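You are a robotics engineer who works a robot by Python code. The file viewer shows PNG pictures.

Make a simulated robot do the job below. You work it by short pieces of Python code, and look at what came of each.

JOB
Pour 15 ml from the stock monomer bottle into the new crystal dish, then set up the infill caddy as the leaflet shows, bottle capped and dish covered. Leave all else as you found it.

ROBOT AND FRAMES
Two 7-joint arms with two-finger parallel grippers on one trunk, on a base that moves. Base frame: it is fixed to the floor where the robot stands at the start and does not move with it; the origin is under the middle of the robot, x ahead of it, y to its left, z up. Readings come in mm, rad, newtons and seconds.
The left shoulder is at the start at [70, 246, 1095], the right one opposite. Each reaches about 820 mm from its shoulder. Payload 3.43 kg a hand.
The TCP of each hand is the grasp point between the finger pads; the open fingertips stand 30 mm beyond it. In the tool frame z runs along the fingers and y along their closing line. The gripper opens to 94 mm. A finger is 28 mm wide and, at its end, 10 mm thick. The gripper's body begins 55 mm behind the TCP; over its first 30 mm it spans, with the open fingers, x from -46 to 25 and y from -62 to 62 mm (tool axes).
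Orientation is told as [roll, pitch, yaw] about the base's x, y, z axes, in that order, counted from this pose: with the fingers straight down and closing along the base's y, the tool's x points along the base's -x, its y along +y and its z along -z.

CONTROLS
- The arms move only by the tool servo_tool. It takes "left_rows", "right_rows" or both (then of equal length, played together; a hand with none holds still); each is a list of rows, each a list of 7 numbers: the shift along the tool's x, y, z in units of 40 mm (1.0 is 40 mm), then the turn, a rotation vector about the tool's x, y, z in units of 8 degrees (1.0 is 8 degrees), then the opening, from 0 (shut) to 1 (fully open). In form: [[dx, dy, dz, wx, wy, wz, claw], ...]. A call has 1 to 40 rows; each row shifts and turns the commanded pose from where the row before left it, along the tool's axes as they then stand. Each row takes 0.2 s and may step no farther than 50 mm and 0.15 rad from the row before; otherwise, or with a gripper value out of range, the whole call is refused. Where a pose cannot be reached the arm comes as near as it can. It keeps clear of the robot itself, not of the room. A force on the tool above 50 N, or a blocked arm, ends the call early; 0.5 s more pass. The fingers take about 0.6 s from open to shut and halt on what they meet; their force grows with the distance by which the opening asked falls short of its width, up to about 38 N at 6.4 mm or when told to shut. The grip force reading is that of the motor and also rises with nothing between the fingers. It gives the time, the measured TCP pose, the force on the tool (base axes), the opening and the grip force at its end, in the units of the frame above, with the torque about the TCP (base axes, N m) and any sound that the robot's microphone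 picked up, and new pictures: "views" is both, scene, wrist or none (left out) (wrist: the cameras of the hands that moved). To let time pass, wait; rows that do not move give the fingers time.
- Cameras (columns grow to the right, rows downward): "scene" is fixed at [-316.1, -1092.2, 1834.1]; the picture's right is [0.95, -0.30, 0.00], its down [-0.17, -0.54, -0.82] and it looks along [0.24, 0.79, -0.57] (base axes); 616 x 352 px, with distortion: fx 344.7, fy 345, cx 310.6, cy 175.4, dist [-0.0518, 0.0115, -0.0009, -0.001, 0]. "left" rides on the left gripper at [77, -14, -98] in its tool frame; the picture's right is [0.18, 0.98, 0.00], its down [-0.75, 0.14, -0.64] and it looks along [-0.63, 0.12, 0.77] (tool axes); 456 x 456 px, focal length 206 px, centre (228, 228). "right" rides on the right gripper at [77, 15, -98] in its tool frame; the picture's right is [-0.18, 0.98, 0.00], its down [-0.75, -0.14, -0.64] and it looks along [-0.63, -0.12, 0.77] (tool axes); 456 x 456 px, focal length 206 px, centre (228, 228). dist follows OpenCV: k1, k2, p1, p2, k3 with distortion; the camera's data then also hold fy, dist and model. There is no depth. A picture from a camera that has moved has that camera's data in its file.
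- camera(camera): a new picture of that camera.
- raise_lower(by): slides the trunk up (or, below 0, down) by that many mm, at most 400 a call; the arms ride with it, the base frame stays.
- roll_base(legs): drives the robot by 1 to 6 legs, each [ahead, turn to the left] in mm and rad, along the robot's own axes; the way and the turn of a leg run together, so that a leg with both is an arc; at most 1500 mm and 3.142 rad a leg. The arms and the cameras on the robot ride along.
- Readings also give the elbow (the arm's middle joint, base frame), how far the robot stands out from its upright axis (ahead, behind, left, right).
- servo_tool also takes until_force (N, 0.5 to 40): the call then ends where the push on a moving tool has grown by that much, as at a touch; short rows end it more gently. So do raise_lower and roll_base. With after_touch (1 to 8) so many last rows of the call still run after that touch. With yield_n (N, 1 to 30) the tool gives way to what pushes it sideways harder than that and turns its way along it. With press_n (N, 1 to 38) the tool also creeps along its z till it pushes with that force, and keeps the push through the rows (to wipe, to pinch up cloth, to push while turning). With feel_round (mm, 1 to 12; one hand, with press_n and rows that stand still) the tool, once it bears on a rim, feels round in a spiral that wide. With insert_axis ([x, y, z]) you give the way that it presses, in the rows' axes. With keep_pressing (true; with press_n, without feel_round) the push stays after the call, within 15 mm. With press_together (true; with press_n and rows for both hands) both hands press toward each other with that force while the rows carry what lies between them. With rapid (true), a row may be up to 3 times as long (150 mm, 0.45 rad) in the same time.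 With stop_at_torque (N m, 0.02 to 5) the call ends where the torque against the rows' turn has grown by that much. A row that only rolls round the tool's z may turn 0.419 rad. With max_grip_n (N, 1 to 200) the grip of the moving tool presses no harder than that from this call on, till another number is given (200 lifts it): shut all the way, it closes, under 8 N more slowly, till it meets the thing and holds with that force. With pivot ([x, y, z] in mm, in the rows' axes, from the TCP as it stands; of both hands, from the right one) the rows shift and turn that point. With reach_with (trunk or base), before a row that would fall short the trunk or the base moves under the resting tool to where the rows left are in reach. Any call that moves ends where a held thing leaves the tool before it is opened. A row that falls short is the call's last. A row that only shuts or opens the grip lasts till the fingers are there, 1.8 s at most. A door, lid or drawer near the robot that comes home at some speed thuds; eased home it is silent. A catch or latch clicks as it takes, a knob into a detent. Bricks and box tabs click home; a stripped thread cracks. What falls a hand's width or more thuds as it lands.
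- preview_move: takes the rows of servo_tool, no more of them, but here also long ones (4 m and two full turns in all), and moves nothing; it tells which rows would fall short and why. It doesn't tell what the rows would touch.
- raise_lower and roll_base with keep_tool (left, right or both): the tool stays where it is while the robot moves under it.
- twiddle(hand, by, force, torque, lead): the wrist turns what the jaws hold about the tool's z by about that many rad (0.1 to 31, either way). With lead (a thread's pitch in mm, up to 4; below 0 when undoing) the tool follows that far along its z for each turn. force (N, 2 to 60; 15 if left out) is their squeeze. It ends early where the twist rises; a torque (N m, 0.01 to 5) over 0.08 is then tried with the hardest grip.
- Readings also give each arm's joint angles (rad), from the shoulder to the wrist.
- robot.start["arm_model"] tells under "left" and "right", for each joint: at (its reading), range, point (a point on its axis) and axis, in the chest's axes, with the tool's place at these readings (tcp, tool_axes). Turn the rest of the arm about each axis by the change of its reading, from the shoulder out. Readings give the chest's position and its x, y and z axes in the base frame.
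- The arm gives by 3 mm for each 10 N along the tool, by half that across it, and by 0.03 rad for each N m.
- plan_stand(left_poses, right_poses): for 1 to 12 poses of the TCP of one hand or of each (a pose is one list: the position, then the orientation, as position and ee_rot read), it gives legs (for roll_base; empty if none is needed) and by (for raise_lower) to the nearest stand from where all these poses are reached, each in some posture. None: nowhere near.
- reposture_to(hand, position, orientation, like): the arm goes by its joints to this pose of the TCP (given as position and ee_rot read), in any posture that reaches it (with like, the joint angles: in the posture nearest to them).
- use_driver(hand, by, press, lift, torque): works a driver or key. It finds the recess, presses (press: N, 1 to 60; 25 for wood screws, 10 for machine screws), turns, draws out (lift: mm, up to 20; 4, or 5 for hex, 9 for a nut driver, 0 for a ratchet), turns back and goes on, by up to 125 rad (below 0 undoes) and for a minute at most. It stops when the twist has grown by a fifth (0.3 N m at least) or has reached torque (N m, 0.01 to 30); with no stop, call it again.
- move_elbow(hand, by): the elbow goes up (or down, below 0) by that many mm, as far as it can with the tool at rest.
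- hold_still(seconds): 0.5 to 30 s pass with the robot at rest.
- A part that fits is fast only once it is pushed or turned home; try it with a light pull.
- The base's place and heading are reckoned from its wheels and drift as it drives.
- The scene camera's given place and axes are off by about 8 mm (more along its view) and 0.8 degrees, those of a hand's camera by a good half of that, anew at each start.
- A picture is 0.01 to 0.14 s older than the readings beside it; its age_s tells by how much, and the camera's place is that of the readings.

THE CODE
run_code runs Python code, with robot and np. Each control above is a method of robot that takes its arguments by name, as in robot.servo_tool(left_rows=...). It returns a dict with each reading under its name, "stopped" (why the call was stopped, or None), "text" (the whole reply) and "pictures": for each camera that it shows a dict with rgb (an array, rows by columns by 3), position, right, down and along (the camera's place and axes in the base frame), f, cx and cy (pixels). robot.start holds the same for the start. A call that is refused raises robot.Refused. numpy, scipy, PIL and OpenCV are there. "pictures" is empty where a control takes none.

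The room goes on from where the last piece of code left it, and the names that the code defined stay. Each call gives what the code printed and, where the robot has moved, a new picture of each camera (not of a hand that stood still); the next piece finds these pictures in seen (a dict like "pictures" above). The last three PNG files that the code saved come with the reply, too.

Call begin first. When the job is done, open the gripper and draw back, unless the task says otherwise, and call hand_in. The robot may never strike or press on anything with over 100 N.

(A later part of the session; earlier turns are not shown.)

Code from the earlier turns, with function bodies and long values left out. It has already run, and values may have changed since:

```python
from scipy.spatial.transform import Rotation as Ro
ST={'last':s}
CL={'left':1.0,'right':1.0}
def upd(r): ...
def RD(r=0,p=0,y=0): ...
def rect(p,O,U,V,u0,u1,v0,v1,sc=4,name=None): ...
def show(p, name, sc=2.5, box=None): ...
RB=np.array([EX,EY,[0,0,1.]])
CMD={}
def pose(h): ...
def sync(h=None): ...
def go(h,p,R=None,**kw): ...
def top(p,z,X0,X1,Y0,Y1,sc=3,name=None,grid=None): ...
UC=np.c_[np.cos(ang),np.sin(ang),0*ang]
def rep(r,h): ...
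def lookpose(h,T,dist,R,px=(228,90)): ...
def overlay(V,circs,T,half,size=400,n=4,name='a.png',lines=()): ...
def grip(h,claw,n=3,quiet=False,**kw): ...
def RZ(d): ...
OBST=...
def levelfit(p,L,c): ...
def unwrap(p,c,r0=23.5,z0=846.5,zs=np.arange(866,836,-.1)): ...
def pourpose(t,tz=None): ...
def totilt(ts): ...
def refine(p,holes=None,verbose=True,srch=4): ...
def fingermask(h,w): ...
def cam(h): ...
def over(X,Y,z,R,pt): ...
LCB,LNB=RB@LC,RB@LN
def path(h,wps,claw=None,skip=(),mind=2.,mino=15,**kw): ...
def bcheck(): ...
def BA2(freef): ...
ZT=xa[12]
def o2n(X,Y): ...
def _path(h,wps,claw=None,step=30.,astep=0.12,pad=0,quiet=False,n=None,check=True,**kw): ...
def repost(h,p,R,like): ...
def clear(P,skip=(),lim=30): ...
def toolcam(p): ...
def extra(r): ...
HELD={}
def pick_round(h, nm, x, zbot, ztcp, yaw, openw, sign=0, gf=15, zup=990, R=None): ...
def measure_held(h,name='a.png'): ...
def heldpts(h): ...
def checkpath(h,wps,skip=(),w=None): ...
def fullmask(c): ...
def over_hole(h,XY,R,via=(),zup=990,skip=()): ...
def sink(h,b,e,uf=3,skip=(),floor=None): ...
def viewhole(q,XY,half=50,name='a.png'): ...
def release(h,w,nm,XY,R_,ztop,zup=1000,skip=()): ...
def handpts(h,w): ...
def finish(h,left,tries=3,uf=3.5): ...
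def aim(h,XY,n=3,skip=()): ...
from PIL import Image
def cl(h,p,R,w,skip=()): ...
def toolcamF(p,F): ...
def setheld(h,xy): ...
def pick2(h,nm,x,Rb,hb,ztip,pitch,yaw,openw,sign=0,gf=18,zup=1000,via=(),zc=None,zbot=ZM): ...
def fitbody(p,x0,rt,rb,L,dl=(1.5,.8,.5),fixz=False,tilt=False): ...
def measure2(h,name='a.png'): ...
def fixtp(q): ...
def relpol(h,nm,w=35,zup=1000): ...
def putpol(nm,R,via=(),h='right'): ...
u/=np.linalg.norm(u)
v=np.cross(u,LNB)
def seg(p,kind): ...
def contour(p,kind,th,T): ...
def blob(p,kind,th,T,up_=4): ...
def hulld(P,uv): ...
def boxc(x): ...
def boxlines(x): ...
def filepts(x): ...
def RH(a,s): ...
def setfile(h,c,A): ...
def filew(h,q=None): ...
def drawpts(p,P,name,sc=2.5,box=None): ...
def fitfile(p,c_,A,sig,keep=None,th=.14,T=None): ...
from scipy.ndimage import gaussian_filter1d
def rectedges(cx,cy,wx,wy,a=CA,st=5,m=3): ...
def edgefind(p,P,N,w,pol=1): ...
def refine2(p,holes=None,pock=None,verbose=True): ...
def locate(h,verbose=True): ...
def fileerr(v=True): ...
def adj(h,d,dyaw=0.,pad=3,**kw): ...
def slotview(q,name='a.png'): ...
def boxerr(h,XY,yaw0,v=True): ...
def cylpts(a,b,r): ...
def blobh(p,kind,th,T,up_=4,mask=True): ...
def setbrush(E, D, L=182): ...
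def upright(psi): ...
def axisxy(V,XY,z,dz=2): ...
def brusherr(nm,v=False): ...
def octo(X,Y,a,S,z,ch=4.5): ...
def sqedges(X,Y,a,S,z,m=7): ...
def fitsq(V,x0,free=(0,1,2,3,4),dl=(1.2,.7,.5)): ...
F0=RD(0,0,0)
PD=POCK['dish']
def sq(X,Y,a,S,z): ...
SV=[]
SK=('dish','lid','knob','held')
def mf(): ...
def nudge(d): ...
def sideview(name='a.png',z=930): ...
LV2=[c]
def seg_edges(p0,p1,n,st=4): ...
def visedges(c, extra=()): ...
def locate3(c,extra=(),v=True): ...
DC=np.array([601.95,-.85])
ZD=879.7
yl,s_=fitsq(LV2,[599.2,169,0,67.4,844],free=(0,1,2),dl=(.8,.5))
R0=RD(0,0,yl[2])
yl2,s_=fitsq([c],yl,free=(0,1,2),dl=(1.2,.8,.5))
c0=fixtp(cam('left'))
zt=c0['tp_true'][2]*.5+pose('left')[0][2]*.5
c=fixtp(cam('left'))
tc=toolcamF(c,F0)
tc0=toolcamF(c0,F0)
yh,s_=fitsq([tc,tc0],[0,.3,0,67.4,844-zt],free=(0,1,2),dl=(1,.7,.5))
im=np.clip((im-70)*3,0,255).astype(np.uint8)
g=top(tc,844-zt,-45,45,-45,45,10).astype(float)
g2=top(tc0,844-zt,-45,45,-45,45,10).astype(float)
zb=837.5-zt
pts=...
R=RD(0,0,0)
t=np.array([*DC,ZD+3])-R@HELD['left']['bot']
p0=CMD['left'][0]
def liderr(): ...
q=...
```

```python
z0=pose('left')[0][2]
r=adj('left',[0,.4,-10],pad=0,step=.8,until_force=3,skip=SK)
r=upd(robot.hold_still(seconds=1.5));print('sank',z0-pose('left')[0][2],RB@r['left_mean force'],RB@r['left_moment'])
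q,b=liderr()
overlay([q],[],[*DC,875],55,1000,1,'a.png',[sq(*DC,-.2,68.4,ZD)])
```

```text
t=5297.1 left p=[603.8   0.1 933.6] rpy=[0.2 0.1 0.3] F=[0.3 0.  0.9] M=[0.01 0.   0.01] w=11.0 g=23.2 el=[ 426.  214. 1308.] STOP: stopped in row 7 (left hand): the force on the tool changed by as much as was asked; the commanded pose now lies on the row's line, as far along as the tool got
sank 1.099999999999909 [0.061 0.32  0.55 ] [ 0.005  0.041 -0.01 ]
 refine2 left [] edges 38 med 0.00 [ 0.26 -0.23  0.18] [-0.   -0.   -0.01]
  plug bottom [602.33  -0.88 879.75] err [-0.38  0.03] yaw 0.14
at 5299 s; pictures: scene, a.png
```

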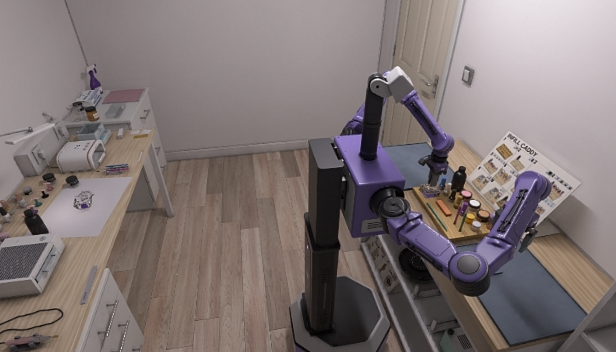

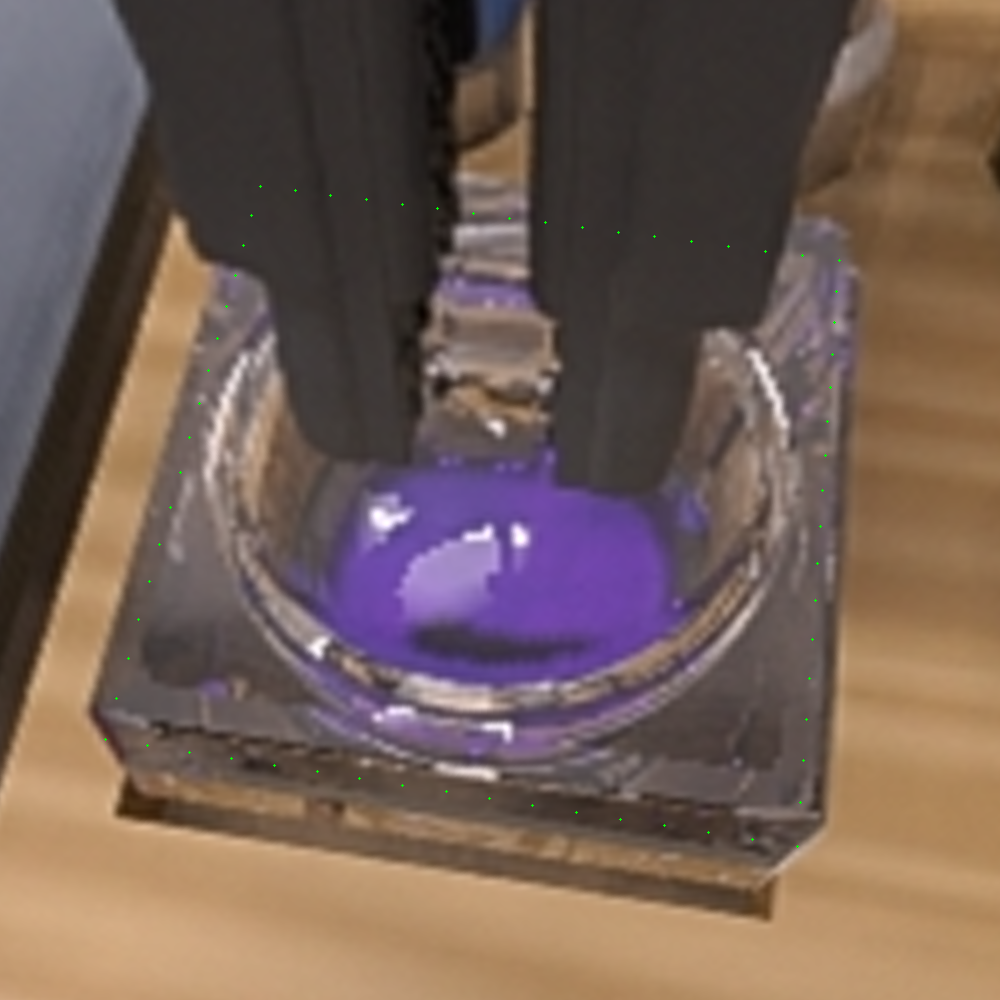

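```python
def wrench(n=8):
    Fs=[];Ms=[]
    for i in range(n):
        r=upd(robot.hold_still(seconds=.5));Fs.append(RB@r['left_mean force']);Ms.append(RB@r['left_moment'])
    F=np.mean(Fs,0);M=np.mean(Ms,0);Fz=F[2]+.55
    d=np.array([-(M[1]*1000+54*F[0]),M[0]*1000-54*F[1]])/max(Fz,.3)
    print('  p',pose('left')[0].round(1),'F',F.round(2),'M',M.round(3),'contact at',d.round(1));return F,M,d
F,M,d=wrench()
for i in range(3):
    nudge([0,0,-.6]);F,M,d=wrench()
    if F[2]>3: break
q,b=liderr()
```

```text
p [603.8   0.1 933.6] F [0.02 0.07 0.43] M [0.024 0.031 0.006] contact at [-32.2  20.4]
  p [603.8  -0.  933.5] F [0.2  0.32 2.68] M [ 0.025  0.08  -0.014] contact at [-28.2   2.6]
  p [603.4   0.3 933.5] F [ 1.12 -1.16  4.95] M [-0.058  0.091  0.026] contact at [-27.6   0.9]
 refine2 left [] edges 38 med 0.00 [1.11 0.68 0.14] [ 0.01 -0.01 -0.01]
  plug bottom [601.94  -0.83 879.72] err [ 0.01 -0.02] yaw 0.19
at 5313 s; pictures: scene
```

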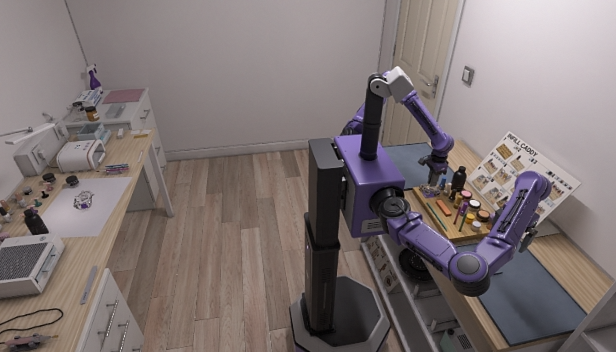

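```python
def tryat(XY):
    sync('left');p,R_=CMD['left'];CMD['left']=(p,RD(0,0,0))
    q,b=liderr();adj('left',[*((np.array(XY)-b[:2])*.8),ZD+1.5-b[2]],skip=SK)
    for i in range(3):
        q,b=liderr();e=np.array(XY)-b[:2]
        if np.linalg.norm(e)<.45 or i==2: break
        adj('left',[*(e*.7),(ZD+1.3-b[2])*.6],skip=SK)
    z0=pose('left')[0][2]
    r=adj('left',[*(e*.7),-10],pad=0,step=.8,until_force=3,skip=SK);print('sank',z0-pose('left')[0][2])
    F,M,d=wrench(4);q,b=liderr()
    if b[2]>ZD-3:
        for i in range(3):
            nudge([0,0,-.6]);F,M,d=wrench(6)
            if F[2]>2.2: break
        q,b=liderr()
    return q,b
q,b=tryat([602.9,-.85])
overlay([q],[],[*DC,875],55,1000,1,'a.png',[sq(*DC,-.2,68.4,ZD)])
```

```text
refine2 left [] edges 38 med 0.00 [1.1  0.68 0.17] [ 0.01 -0.01 -0.01]
  plug bottom [601.93  -0.83 879.75] err [ 0.02 -0.02] yaw 0.19
 refine2 left [] edges 38 med 0.00 [1.17 0.73 0.09] [ 0.01 -0.01 -0.02]
  plug bottom [602.37  -0.31 879.69] err [-0.42 -0.54] yaw 0.15
 refine2 left [] edges 38 med 0.00 [ 1.23  0.78 -0.2 ] [ 0.01 -0.01 -0.03]
  plug bottom [602.72  -0.35 879.99] err [-0.77 -0.5 ] yaw 0.14
 refine2 left [] edges 38 med 0.01 [0.06 0.   0.01] [-0. -0.  0.]
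  plug bottom [602.7   -0.93 879.98] err [-0.75  0.08] yaw 0.08
t=5316.9 left p=[603.8  -1.2 935. ] rpy=[0.  0.  0.3] F=[-0.3  1.2  0.6] M=[-0.   -0.06 -0.02] w=11.0 g=22.8 el=[ 424.  214. 1312.] STOP: stopped in row 4 (left hand): the force on the tool changed by as much as was asked; the commanded pose now lies on the row's line, as far along as the tool got
sank 0.5
  p [603.8  -1.2 935. ] F [-0.27  0.14  0.53] M [ 0.008 -0.002  0.007] contact at [14.7 -0. ]
 refine2 left [] edges 38 med 0.00 [ 0.27 -0.3   0.25] [-0.   -0.    0.01]
  plug bottom [603.02  -1.46 879.76] err [-1.07  0.61] yaw 0.1
  p [602.8  -2.  934.1] F [-0.36  0.4   2.66] M [-0.017 -0.064  0.015] contact at [ 26.  -12.2]
 refine2 left [] edges 38 med 0.00 [ 0.57 -0.7   0.23] [-0.01 -0.    0.03]
  plug bottom [603.09  -1.62 879.43] err [-1.14  0.77] yaw 0.07
at 5323 s; pictures: scene, a.png
```

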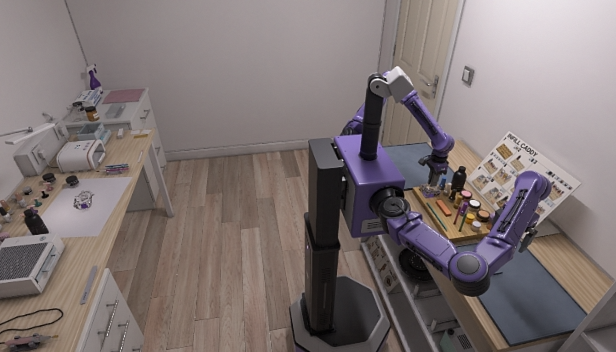

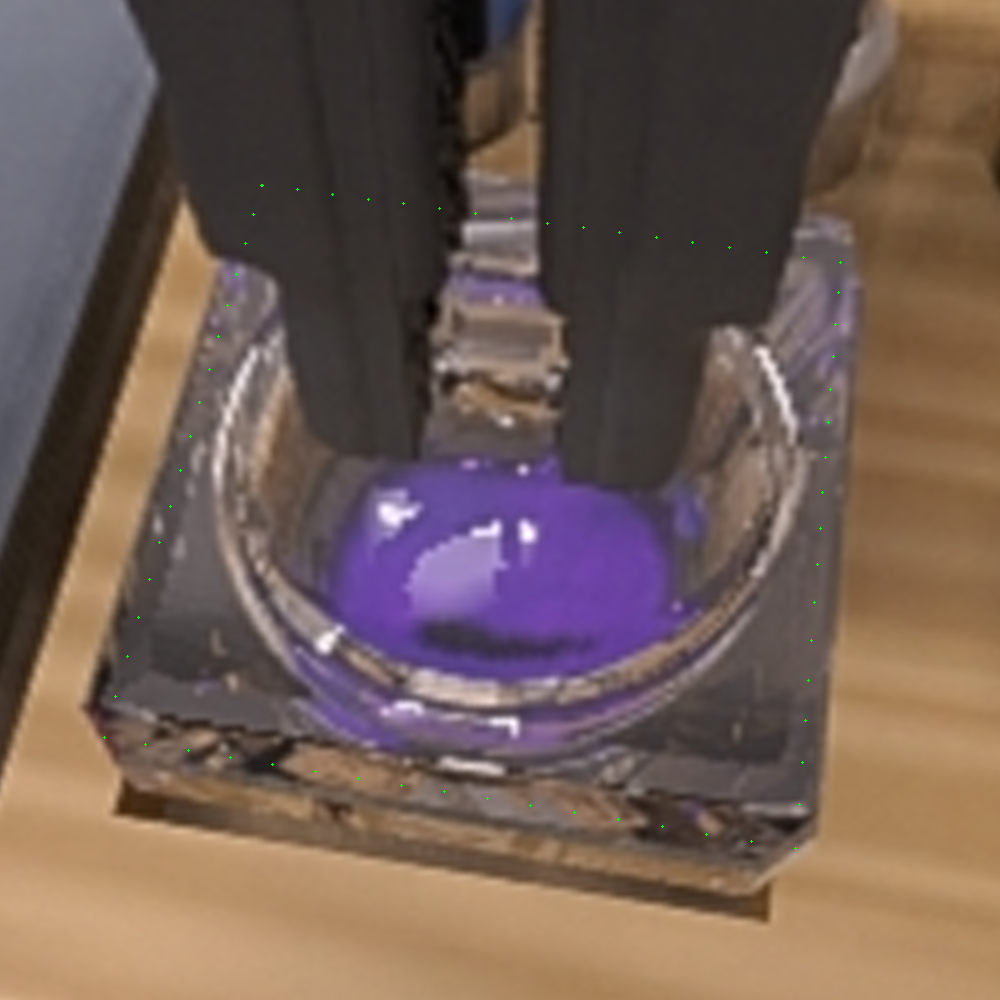

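```python
sync('left');q,b=liderr();p,_=CMD['left'];bot=HELD['left']['bot']
Rt=RD(0,-1.5,0);cen=p+q['tR_true']@bot
go('left',cen+[0.3,0.4,2.8]-Rt@bot,Rt,pad=3,step=1.5,skip=SK,quiet=True)
for i in range(3):
    q,b=liderr();e=np.array([603.5,-1.1])-b[:2]
    if np.linalg.norm(e)<.45 or i==2: break
    adj('left',[*(e*.7),0],skip=SK)
z0=pose('left')[0][2]
r=adj('left',[*(e*.6),-6],pad=0,step=.8,until_force=3,skip=SK);print('sank',z0-pose('left')[0][2])
F,M,d=wrench(4);q,b=liderr()
```

```text
refine2 left [] edges 38 med 0.01 [ 0.57 -0.69  0.23] [-0.01 -0.    0.03]
  plug bottom [603.09  -1.61 879.43] err [-1.14  0.76] yaw 0.08
 refine2 left [] edges 38 med 0.01 [ 0.1  -0.13  0.46] [-0.    0.    0.02]
  plug bottom [603.91  -0.66 880.57] err [-1.96 -0.19] yaw -0.52
 refine2 left [] edges 38 med 0.01 [0.25 0.07 0.49] [-0.   -0.    0.03]
  plug bottom [604.02  -0.68 880.82] err [-2.07 -0.17] yaw -0.51
 refine2 left [] edges 38 med 0.01 [ 0.59 -1.42 -0.  ] [-0.01 -0.01  0.02]
  plug bottom [602.94  -1.51 880.77] err [-0.99  0.66] yaw -0.51
t=5327.1 left p=[602.1  -1.5 935. ] rpy=[ 0.2 -1.1 -0.2] F=[-0.   0.1  0.7] M=[ 0.02 -0.03 -0.02] w=11.0 g=23.3 el=[ 421.  214. 1312.] STOP: stopped in row 5 (left hand): the force on the tool changed by as much as was asked; the commanded pose now lies on the row's line, as far along as the tool got
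sank 0.7000000000000455
  p [602.   -1.5 935. ] F [0.3  0.17 0.68] M [ 0.001  0.013 -0.005] contact at [-23.7  -6.8]
 refine2 left [] edges 38 med 0.00 [ 0.74 -0.07  0.6 ] [-0.   -0.    0.02]
  plug bottom [602.91  -2.04 879.72] err [-0.96  1.19] yaw -0.52
at 5329 s; pictures: scene
```

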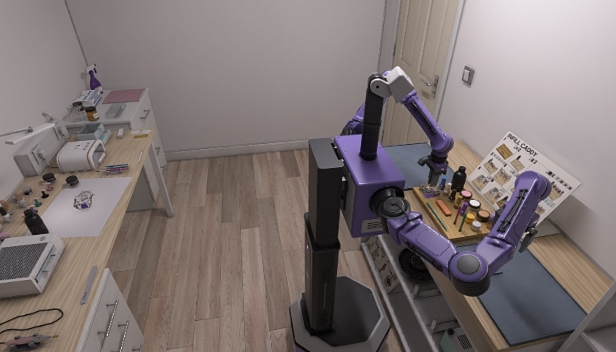

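```python
def quiet_b():
    c=fixtp(cam('left'));q=locate3(c,[c['tp_true']+HELD['left']['pts']@c['tR_true'].T],False);return q['tp_true']+q['tR_true']@HELD['left']['bot']
nudge([0,.3,-.7])
for i in range(8):
    F,M,d=wrench(4);b=quiet_b();print('     b',b.round(2))
    if b[2]<ZD-1.2 or np.linalg.norm(F[:2])>4: break
    u_=np.array([602.55,-1.05])-b[:2];n_=np.linalg.norm(u_)
    if F[2]>1.2 and np.linalg.norm(d)>12: u_=u_/max(n_,.3)*.5-d/np.linalg.norm(d)*.5
    else: u_=u_/max(n_,.5)
    nudge([*(u_*.35),np.clip((F[2]-2.5)*.3,-.7,.4)])
```

```text
p [602.   -1.6 935. ] F [0.04 0.21 0.47] M [-0.019  0.013 -0.023] contact at [-14.7 -30. ]
     b [602.91  -2.13 879.73]
  p [603.1  -1.4 933.8] F [-0.2  -0.73  2.64] M [-0.114  0.067  0.01 ] contact at [-17.5 -23.3]
     b [602.99  -1.41 879.46]
  p [603.1  -1.3 933.8] F [-0.1  -0.42  2.56] M [-0.092  0.09   0.005] contact at [-27.1 -22.1]
     b [602.97  -1.36 879.6 ]
  p [602.6   0.3 933.2] F [-0.44 -0.04 -0.26] M [-0.009  0.009  0.005] contact at [ 48.8 -21. ]
     b [603.08  -0.45 878.41]
at 5340 s; pictures: scene
```

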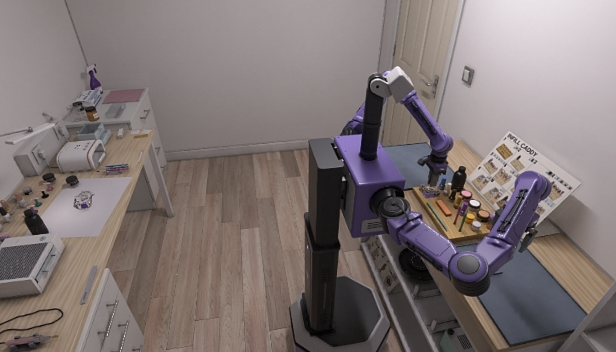

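```python
def nudge2(d,rv=(0,0,0)):
    p,R=CMD['left'];dR=Ro.from_rotvec(np.radians(rv)).as_matrix();R2=dR@R;p2=p+np.array(d,float)+R@bot-R2@bot
    r=upd(robot.servo_tool(left_rows=[[*(R.T@(p2-p)/40),*(R.T@np.array(rv,float)/8),CL['left']]]+[[0,0,0,0,0,0,CL['left']]]*2));CMD['left']=(p2,R2);return r
print(Ro.from_matrix(CMD['left'][1]@RD(0,0,0).T).as_rotvec()*57.3)
for i in range(10):
    rv=-np.degrees(Ro.from_matrix(CMD['left'][1]@RD(0,0,0).T).as_rotvec());rv[2]=0
    nudge2([*np.clip(F[:2]*.15,-.3,.3),-.9],rv*.35 if i>0 else (0,0,0));F,M,d=wrench(2);b=quiet_b();print('     b',b.round(2))
    if F[2]>3 or np.linalg.norm(F[:2])>5: break
q,b=liderr();overlay([q],[],[*DC,875],55,1000,1,'a.png',[sq(*DC,-.2,68.4,ZD)])
```

```text
[ 0.227 -1.146 -0.217]
  p [602.8   0.3 933.2] F [-0.09  0.05 -0.58] M [0.003 0.02  0.005] contact at [-51.7  -0.4]
     b [603.08  -0.51 878.45]
  p [601.4   0.5 932.7] F [-0.4   0.49  2.7 ] M [0.006 0.031 0.01 ] contact at [-2.8 -6.2]
     b [602.99  -0.61 877.52]
  p [601.7   0.3 932.7] F [-0.11  0.95  4.73] M [ 0.027 -0.017  0.01 ] contact at [ 4.3 -4.6]
     b [602.9   -0.58 877.65]
 refine2 left [] edges 38 med 0.00 [-0.62  0.18 -0.28] [ 0.    0.   -0.01]
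  plug bottom [602.9   -0.57 877.65] err [-0.95 -0.28] yaw -0.42
at 5345 s; pictures: scene, a.png
```

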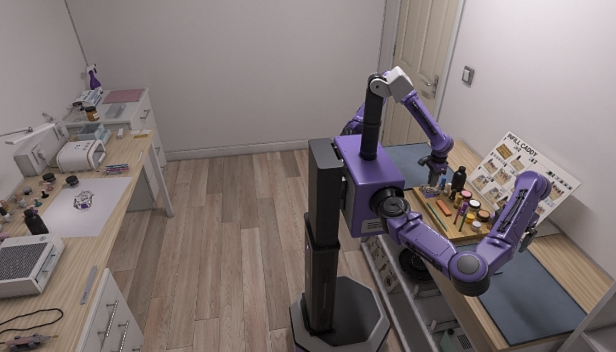

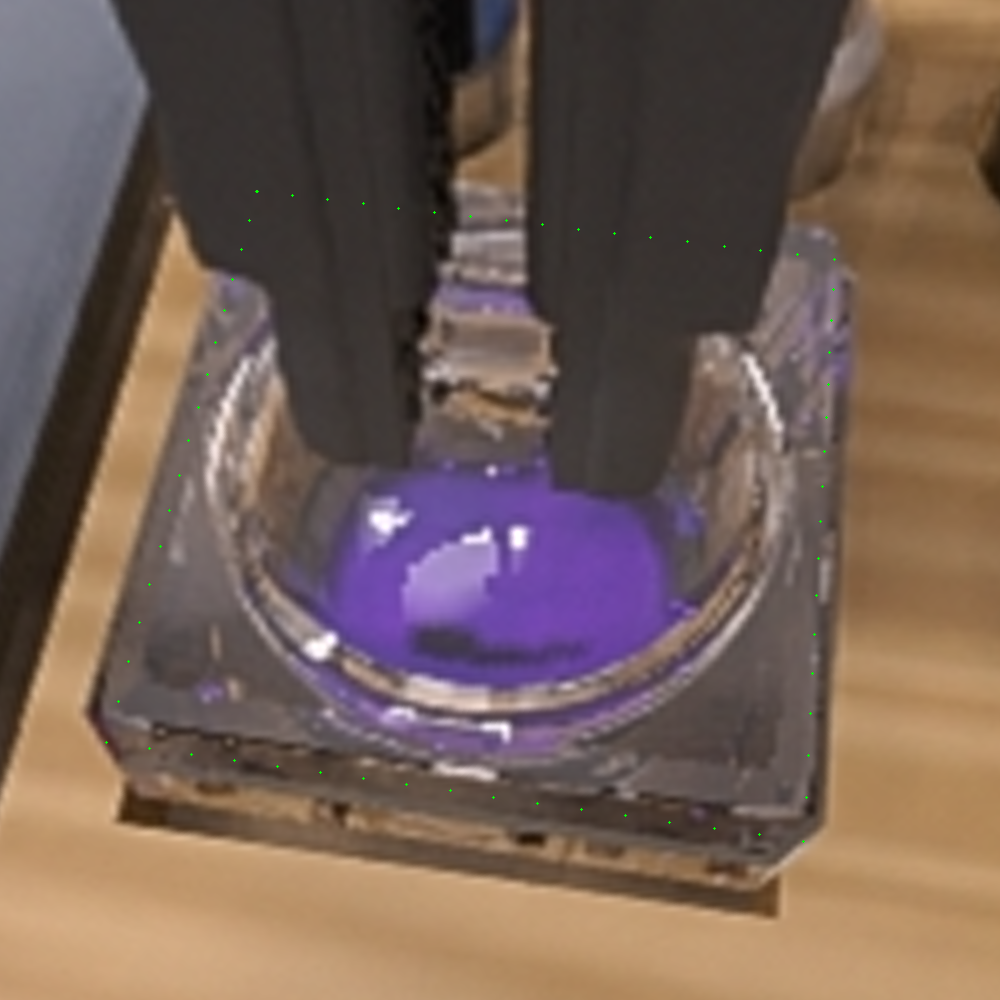

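```python
nudge2([0,0,1.4]);F,M,d=wrench(3);print('     b',quiet_b().round(2))
rv=-np.degrees(Ro.from_matrix(CMD['left'][1]@RD(0,0,0).T).as_rotvec());rv[2]=0;print(rv)
nudge2([0,0,0],rv);F,M,d=wrench(3);print('     b',quiet_b().round(2))
for i in range(8):
    nudge2([*np.clip(F[:2]*.15,-.3,.3),-.7]);F,M,d=wrench(3);b=quiet_b();print('     b',b.round(2))
    if F[2]>8 or np.linalg.norm(F[:2])>5: break
rep(ST['last'],'left')
```

```text
p [601.8   0.6 932.7] F [-0.58 -1.46  2.53] M [-0.05   0.001  0.017] contact at [9.9 9.2]
     b [603.07  -0.3  876.76]
[-0.095  0.485  0.   ]
  p [603.5   0.2 931.6] F [-0.7  -0.56  2.34] M [-0.043  0.022 -0.01 ] contact at [ 5.7 -4.5]
     b [602.81  -0.54 877.81]
  p [603.5   0.2 931.6] F [-0.34 -0.43  2.03] M [-0.017  0.028  0.   ] contact at [-3.8  2.5]
     b [602.82  -0.53 877.78]
  p [603.4   0.1 931.5] F [-0.11  0.36  5.37] M [ 0.007  0.024 -0.003] contact at [-3.2 -2.1]
     b [602.85  -0.59 877.56]
  p [603.4   0.1 931.4] F [-0.11  0.93  7.72] M [0.011 0.018 0.   ] contact at [-1.4 -4.7]
     b [602.87  -0.77 877.47]
  p [603.4   0.  931.4] F [0.07 1.02 7.41] M [0.027 0.03  0.01 ] contact at [-4.2 -3.6]
     b [602.87  -0.79 877.47]
  p [603.3   0.  931.3] F [0.06 1.57 9.93] M [0.046 0.012 0.02 ] contact at [-1.5 -3.7]
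     b [602.91  -0.8  877.25]
t=5360.5 left p=[603.3   0.  931.3] rpy=[-0.3 -0.2 -0.2] F=[-0.6  0.2  9. ] M=[0.06 0.02 0.02] w=11.0 g=23.9 el=[ 426.  216. 1309.]
at 5361 s; pictures: scene
```

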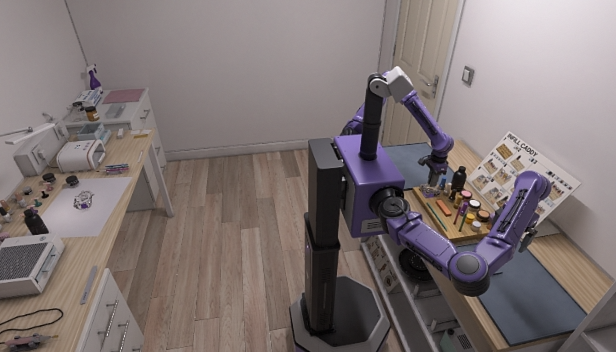

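```python
for i in range(6):
    nudge2([0,0,np.clip((F[2]-.8)*.28,.3,1.2)]);F,M,d=wrench(2)
    if F[2]<1.8: break
grip('left',30/94,6);HELD.pop('left');sync('left');CMD['left']=(CMD['left'][0],CMD['left'][1])
adj('left',[0,0,35],pad=3,step=6,skip=SK)
OBST['lid']=(*DC,48,897);OBST['knob']=(*DC,9,914)
ct=fixtp(cam('left'));overlay([ct],[],[*DC,885],55,900,1,'b.png')
go('left',[602,30,1000],RD(0,0,-45),quiet=True)
SV.append(sideview(z=929))
```

```text
p [603.2   0.2 931.3] F [ 1.38 -1.21  7.46] M [-0.034 -0.014 -0.025] contact at [-7.5  4. ]
  p [603.2   0.3 931.4] F [ 1.23 -1.5   5.2 ] M [-0.088 -0.066  0.   ] contact at [-0.1 -1.1]
  p [601.3  -0.3 932.6] F [ 1.05 -0.15  0.39] M [-0.019 -0.053  0.04 ] contact at [ -4.4 -11.1]
t=5367.2 left p=[601.4  -0.5 932.5] rpy=[-0.4 -0.1 -0.2] F=[ 0.7  0.1 -0.4] M=[ 0.01  0.01 -0.01] w=29.9 g=0.0 el=[ 424.  215. 1307.] 
[598.362 183.212 886.616]
at 5377 s; pictures: scene, left, b.png, a.png
```

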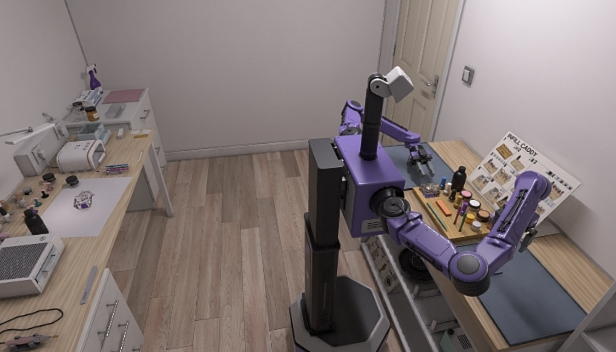

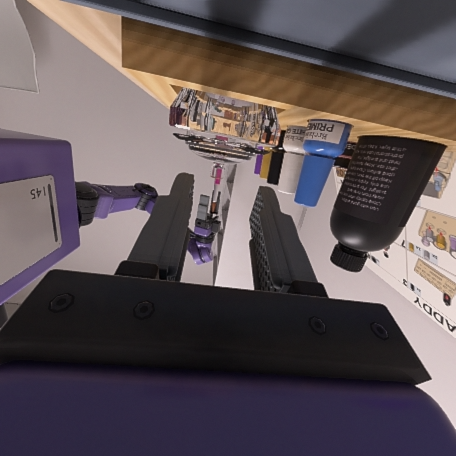

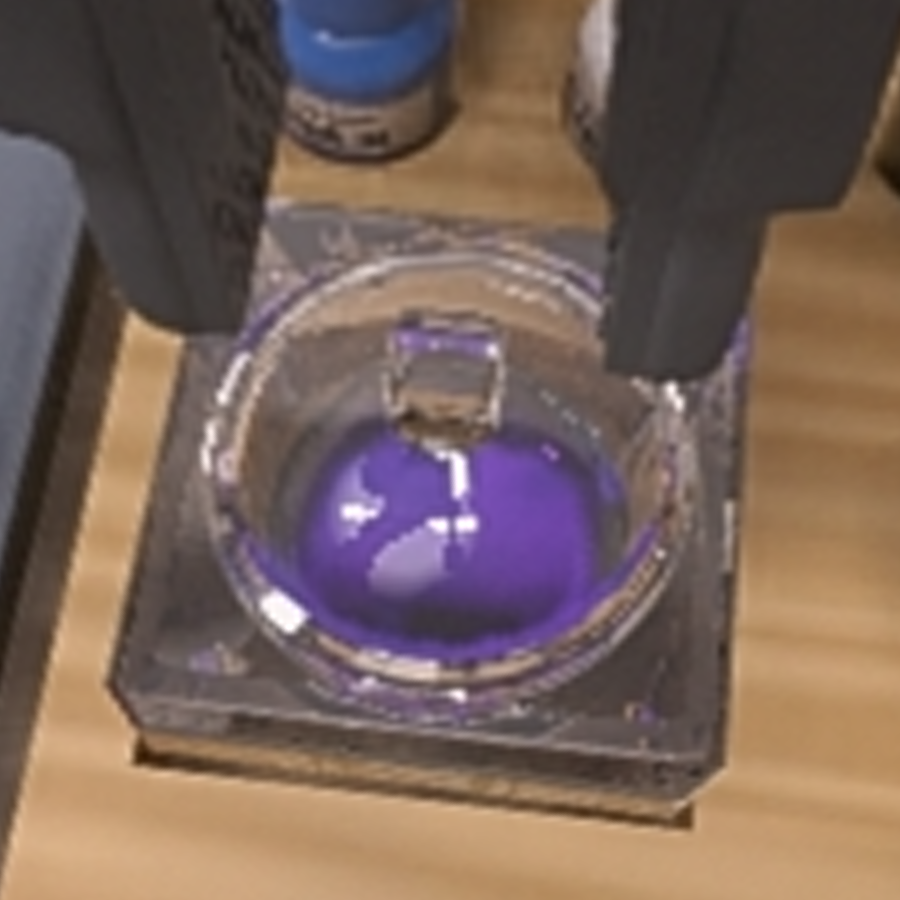

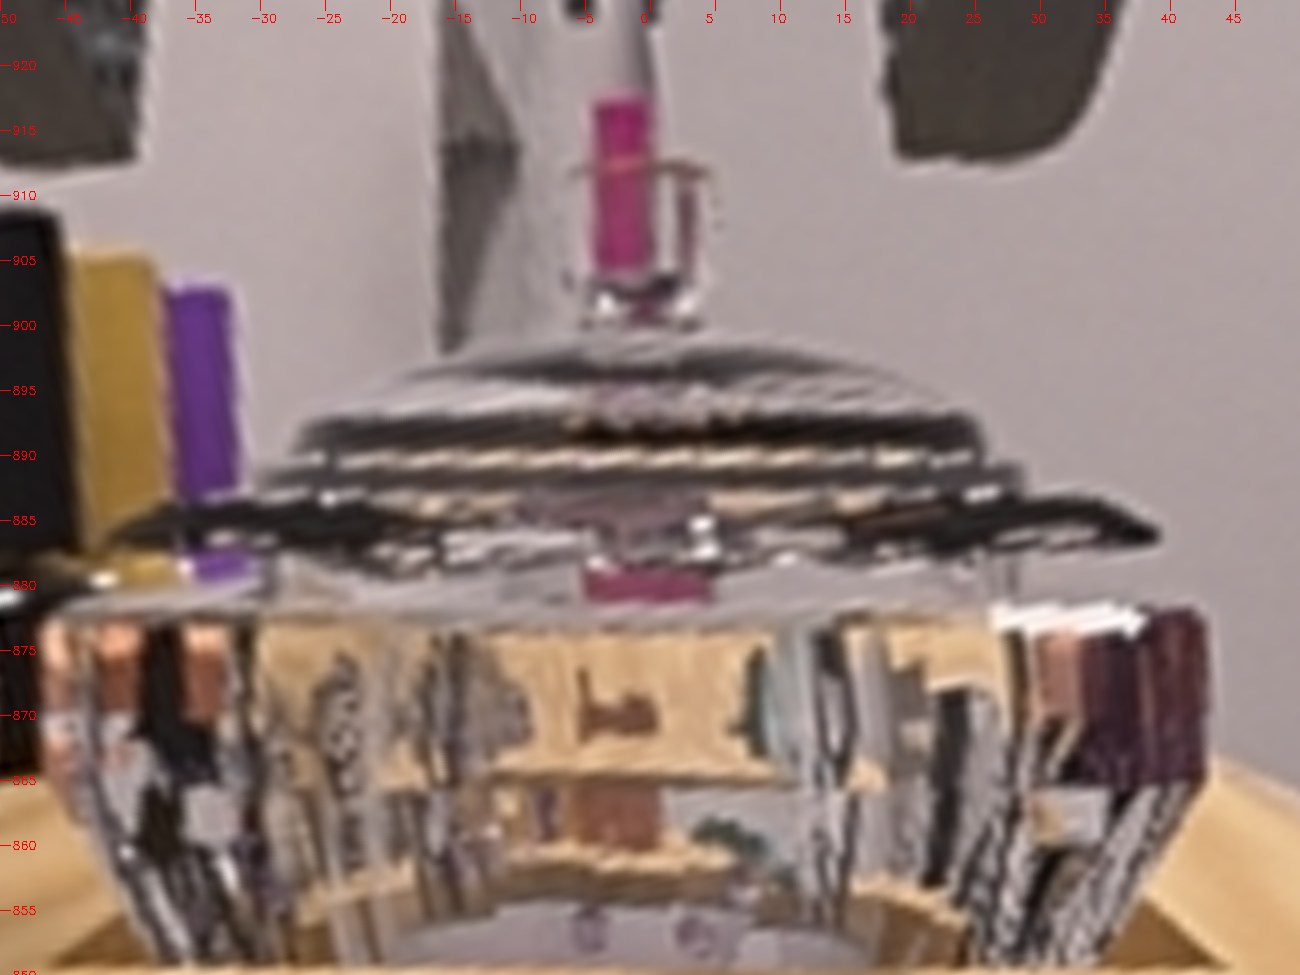

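```python
path('left',[([605,80,990],None),([620,80,1050],RD(0,-40,-45)),([720,-40,1080],RD(0,-55,0))],step=22,astep=.1,pad=1,quiet=True,claw=1)
T=LCB+v*97+u*(-36);R=RD(0,-52,0)
p,cp=lookpose('left',T,160,R,px=(228,75));print(p,cp,cl('left',p,R,94),checkpath('left',[([p[0]-30,p[1],p[2]+50],R),(p,R)]))
```

```text
[ 854.099 -130.711  967.419] [ 739.291 -141.885  965.69 ] {} {}
at 5382 s; pictures: scene, left
```

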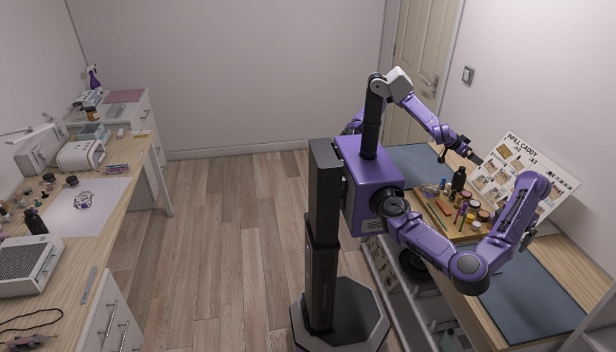

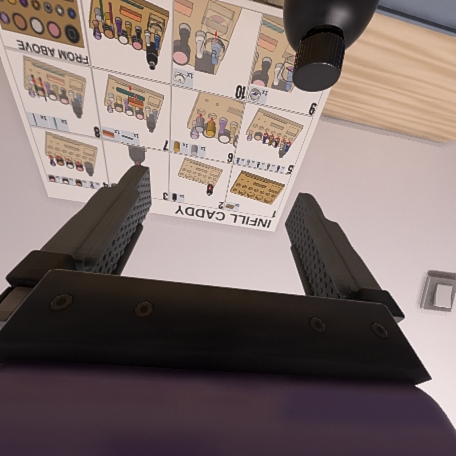

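```python
path('left',[([p[0]-40,p[1],p[2]+70],R),(p+[0,0,4],R)],step=15,pad=3,quiet=True)
c=fixtp(cam('left'));LP=c
Image.fromarray(rect(c,LCB,u,v,-55,55,45,135,10)).save('a.png')
Image.fromarray(rect(c,LCB,u,v,-150,-50,45,140,9)).save('b.png')
```

```text
at 5386 s; pictures: scene, left, a.png, b.png
```

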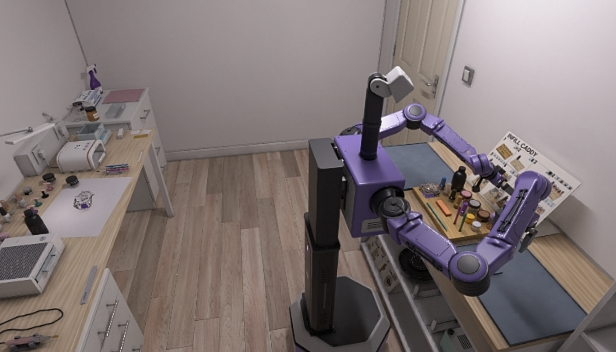

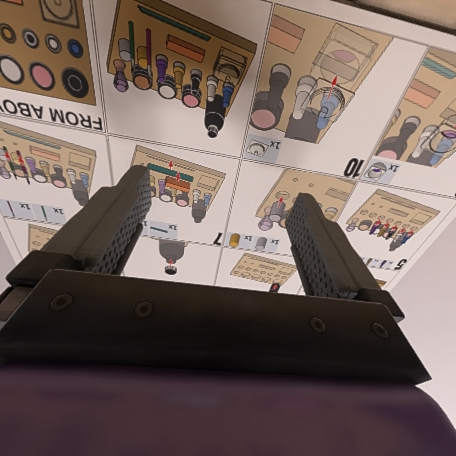

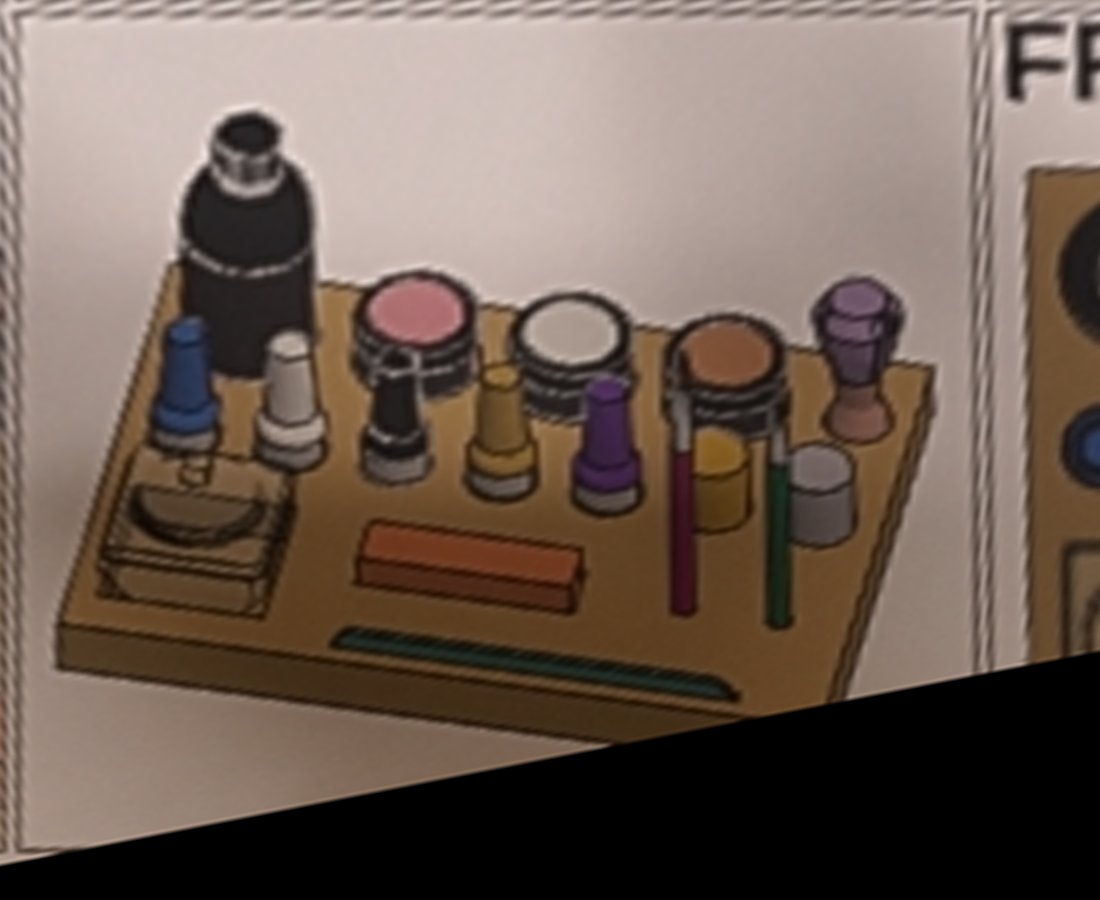

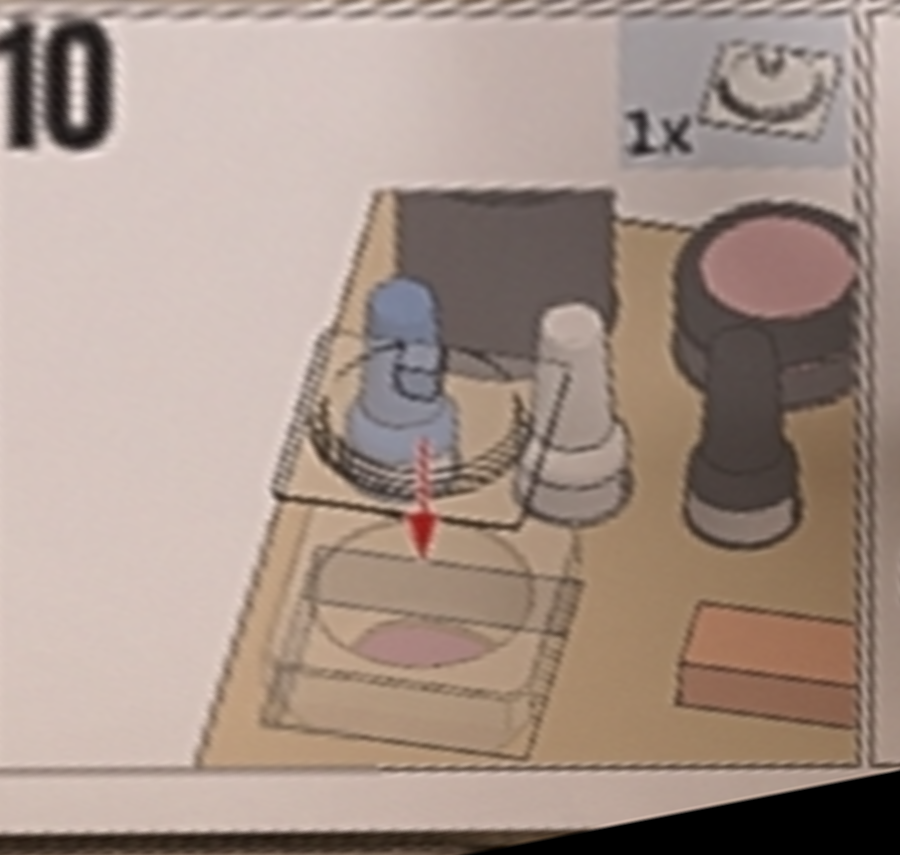

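```python
path('left',[([p[0]-40,p[1],p[2]+80],R),([720,-60,1110],RD(0,-35,0))],step=18,quiet=True)
path('left',[([660,-100,1130],RD(0,-5,0))],step=18,pad=3,quiet=True)
c1=cam('left');show(c1,'a.png',3,(0,200,456,456))
path('left',[([640,60,1100],RD(0,-20,-45)),([600,120,1020],RD(0,-35,-65))],step=20,pad=3,quiet=True)
c2=cam('left');show(c2,'b.png',2.6,(0,150,456,456))
```

```text
at 5394 s; pictures: scene, left, a.png, b.png
```

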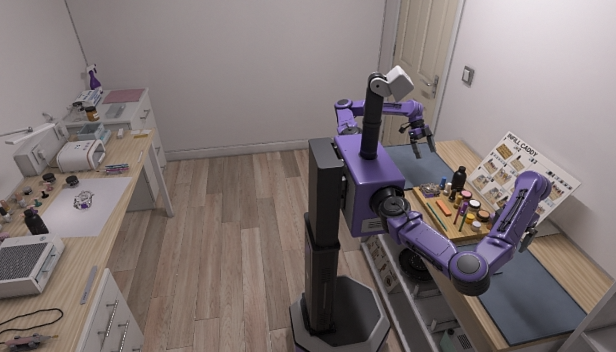

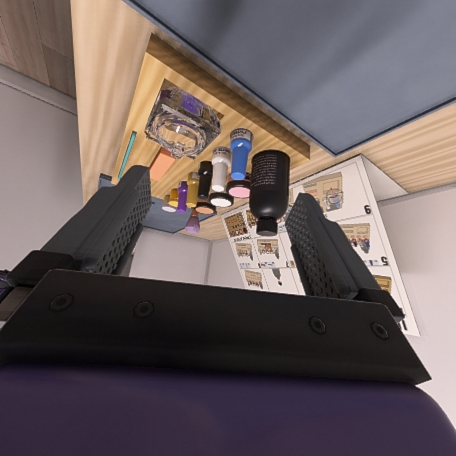

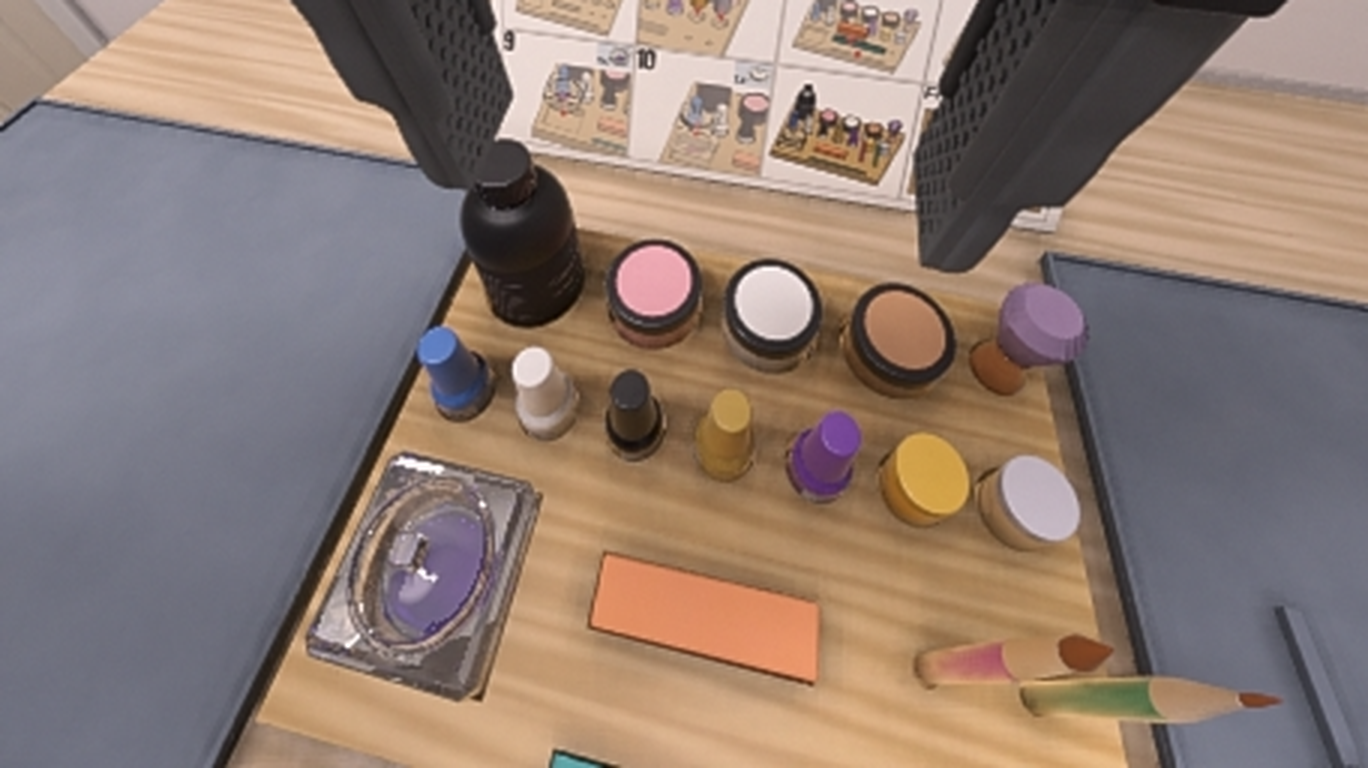

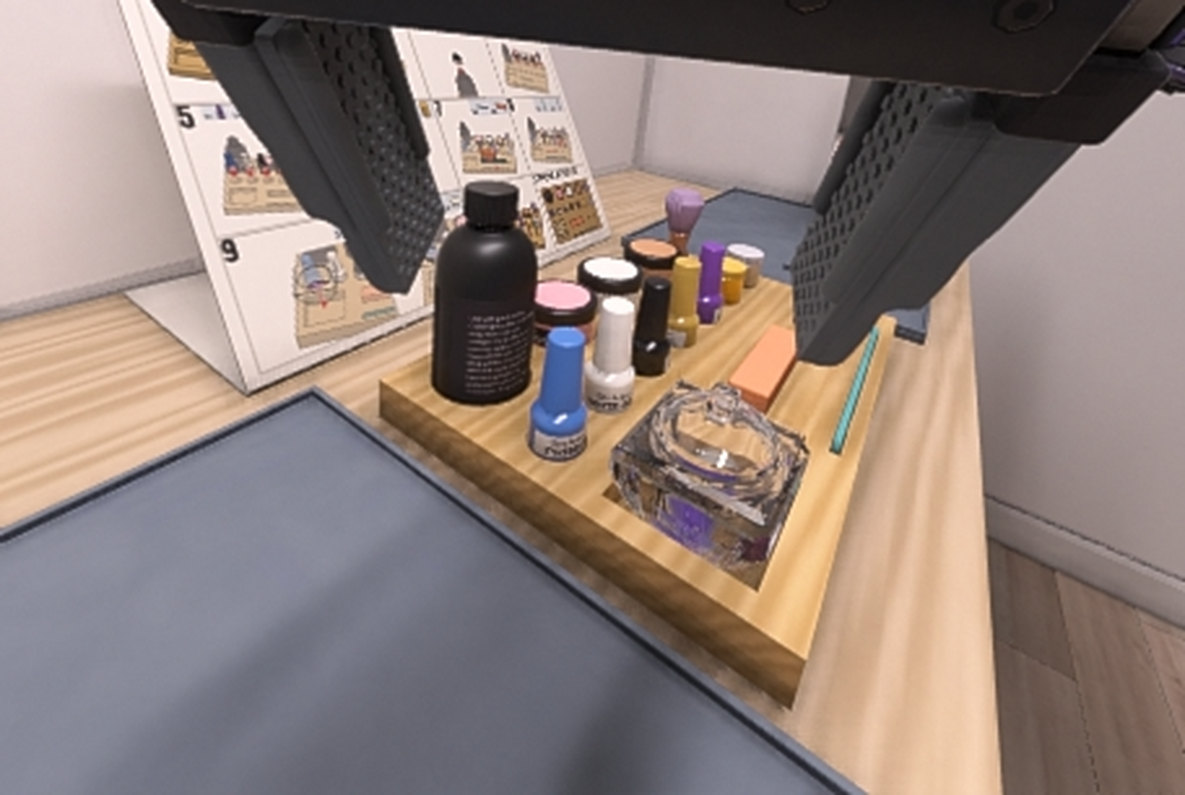

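```python
path('left',[([580,200,1090],RD(0,-10,-30)),([540,260,1110],RD(0,0,0))],claw=1,pad=2)
path('right',[([540,-500,1110],RD(0,0,10))],claw=1,pad=2)
r=upd(robot.hold_still(seconds=5))
s=robot.camera(camera='scene')['pictures']['scene']['rgb'];s0=robot.start['pictures']['scene']['rgb']
Image.fromarray(np.vstack([s0,s])).resize((1232,1408),Image.LANCZOS).save('a.png')
print(r['left_grip_width'], r['right_grip_width'])
```

```text
t=5397.4 left p=[ 543.9  263.2 1110.9] rpy=[ 0.2 -0.5  0.2] F=[1.3 0.1 0.3] M=[ 0.01 -0.03 -0.01] w=93.7 g=0.0 el=[ 295.  412. 1132.] 
t=5398.9 right p=[ 540.9 -499.7 1108.9] rpy=[ 0.1 -0.  10.7] F=[-0.4  0.1 -0.8] M=[ 0.01  0.04 -0.01] w=94.0 g=0.1 el=[ 290. -653. 1127.] 
93.7 94.0
at 5404 s; pictures: scene, right, left, a.png
```

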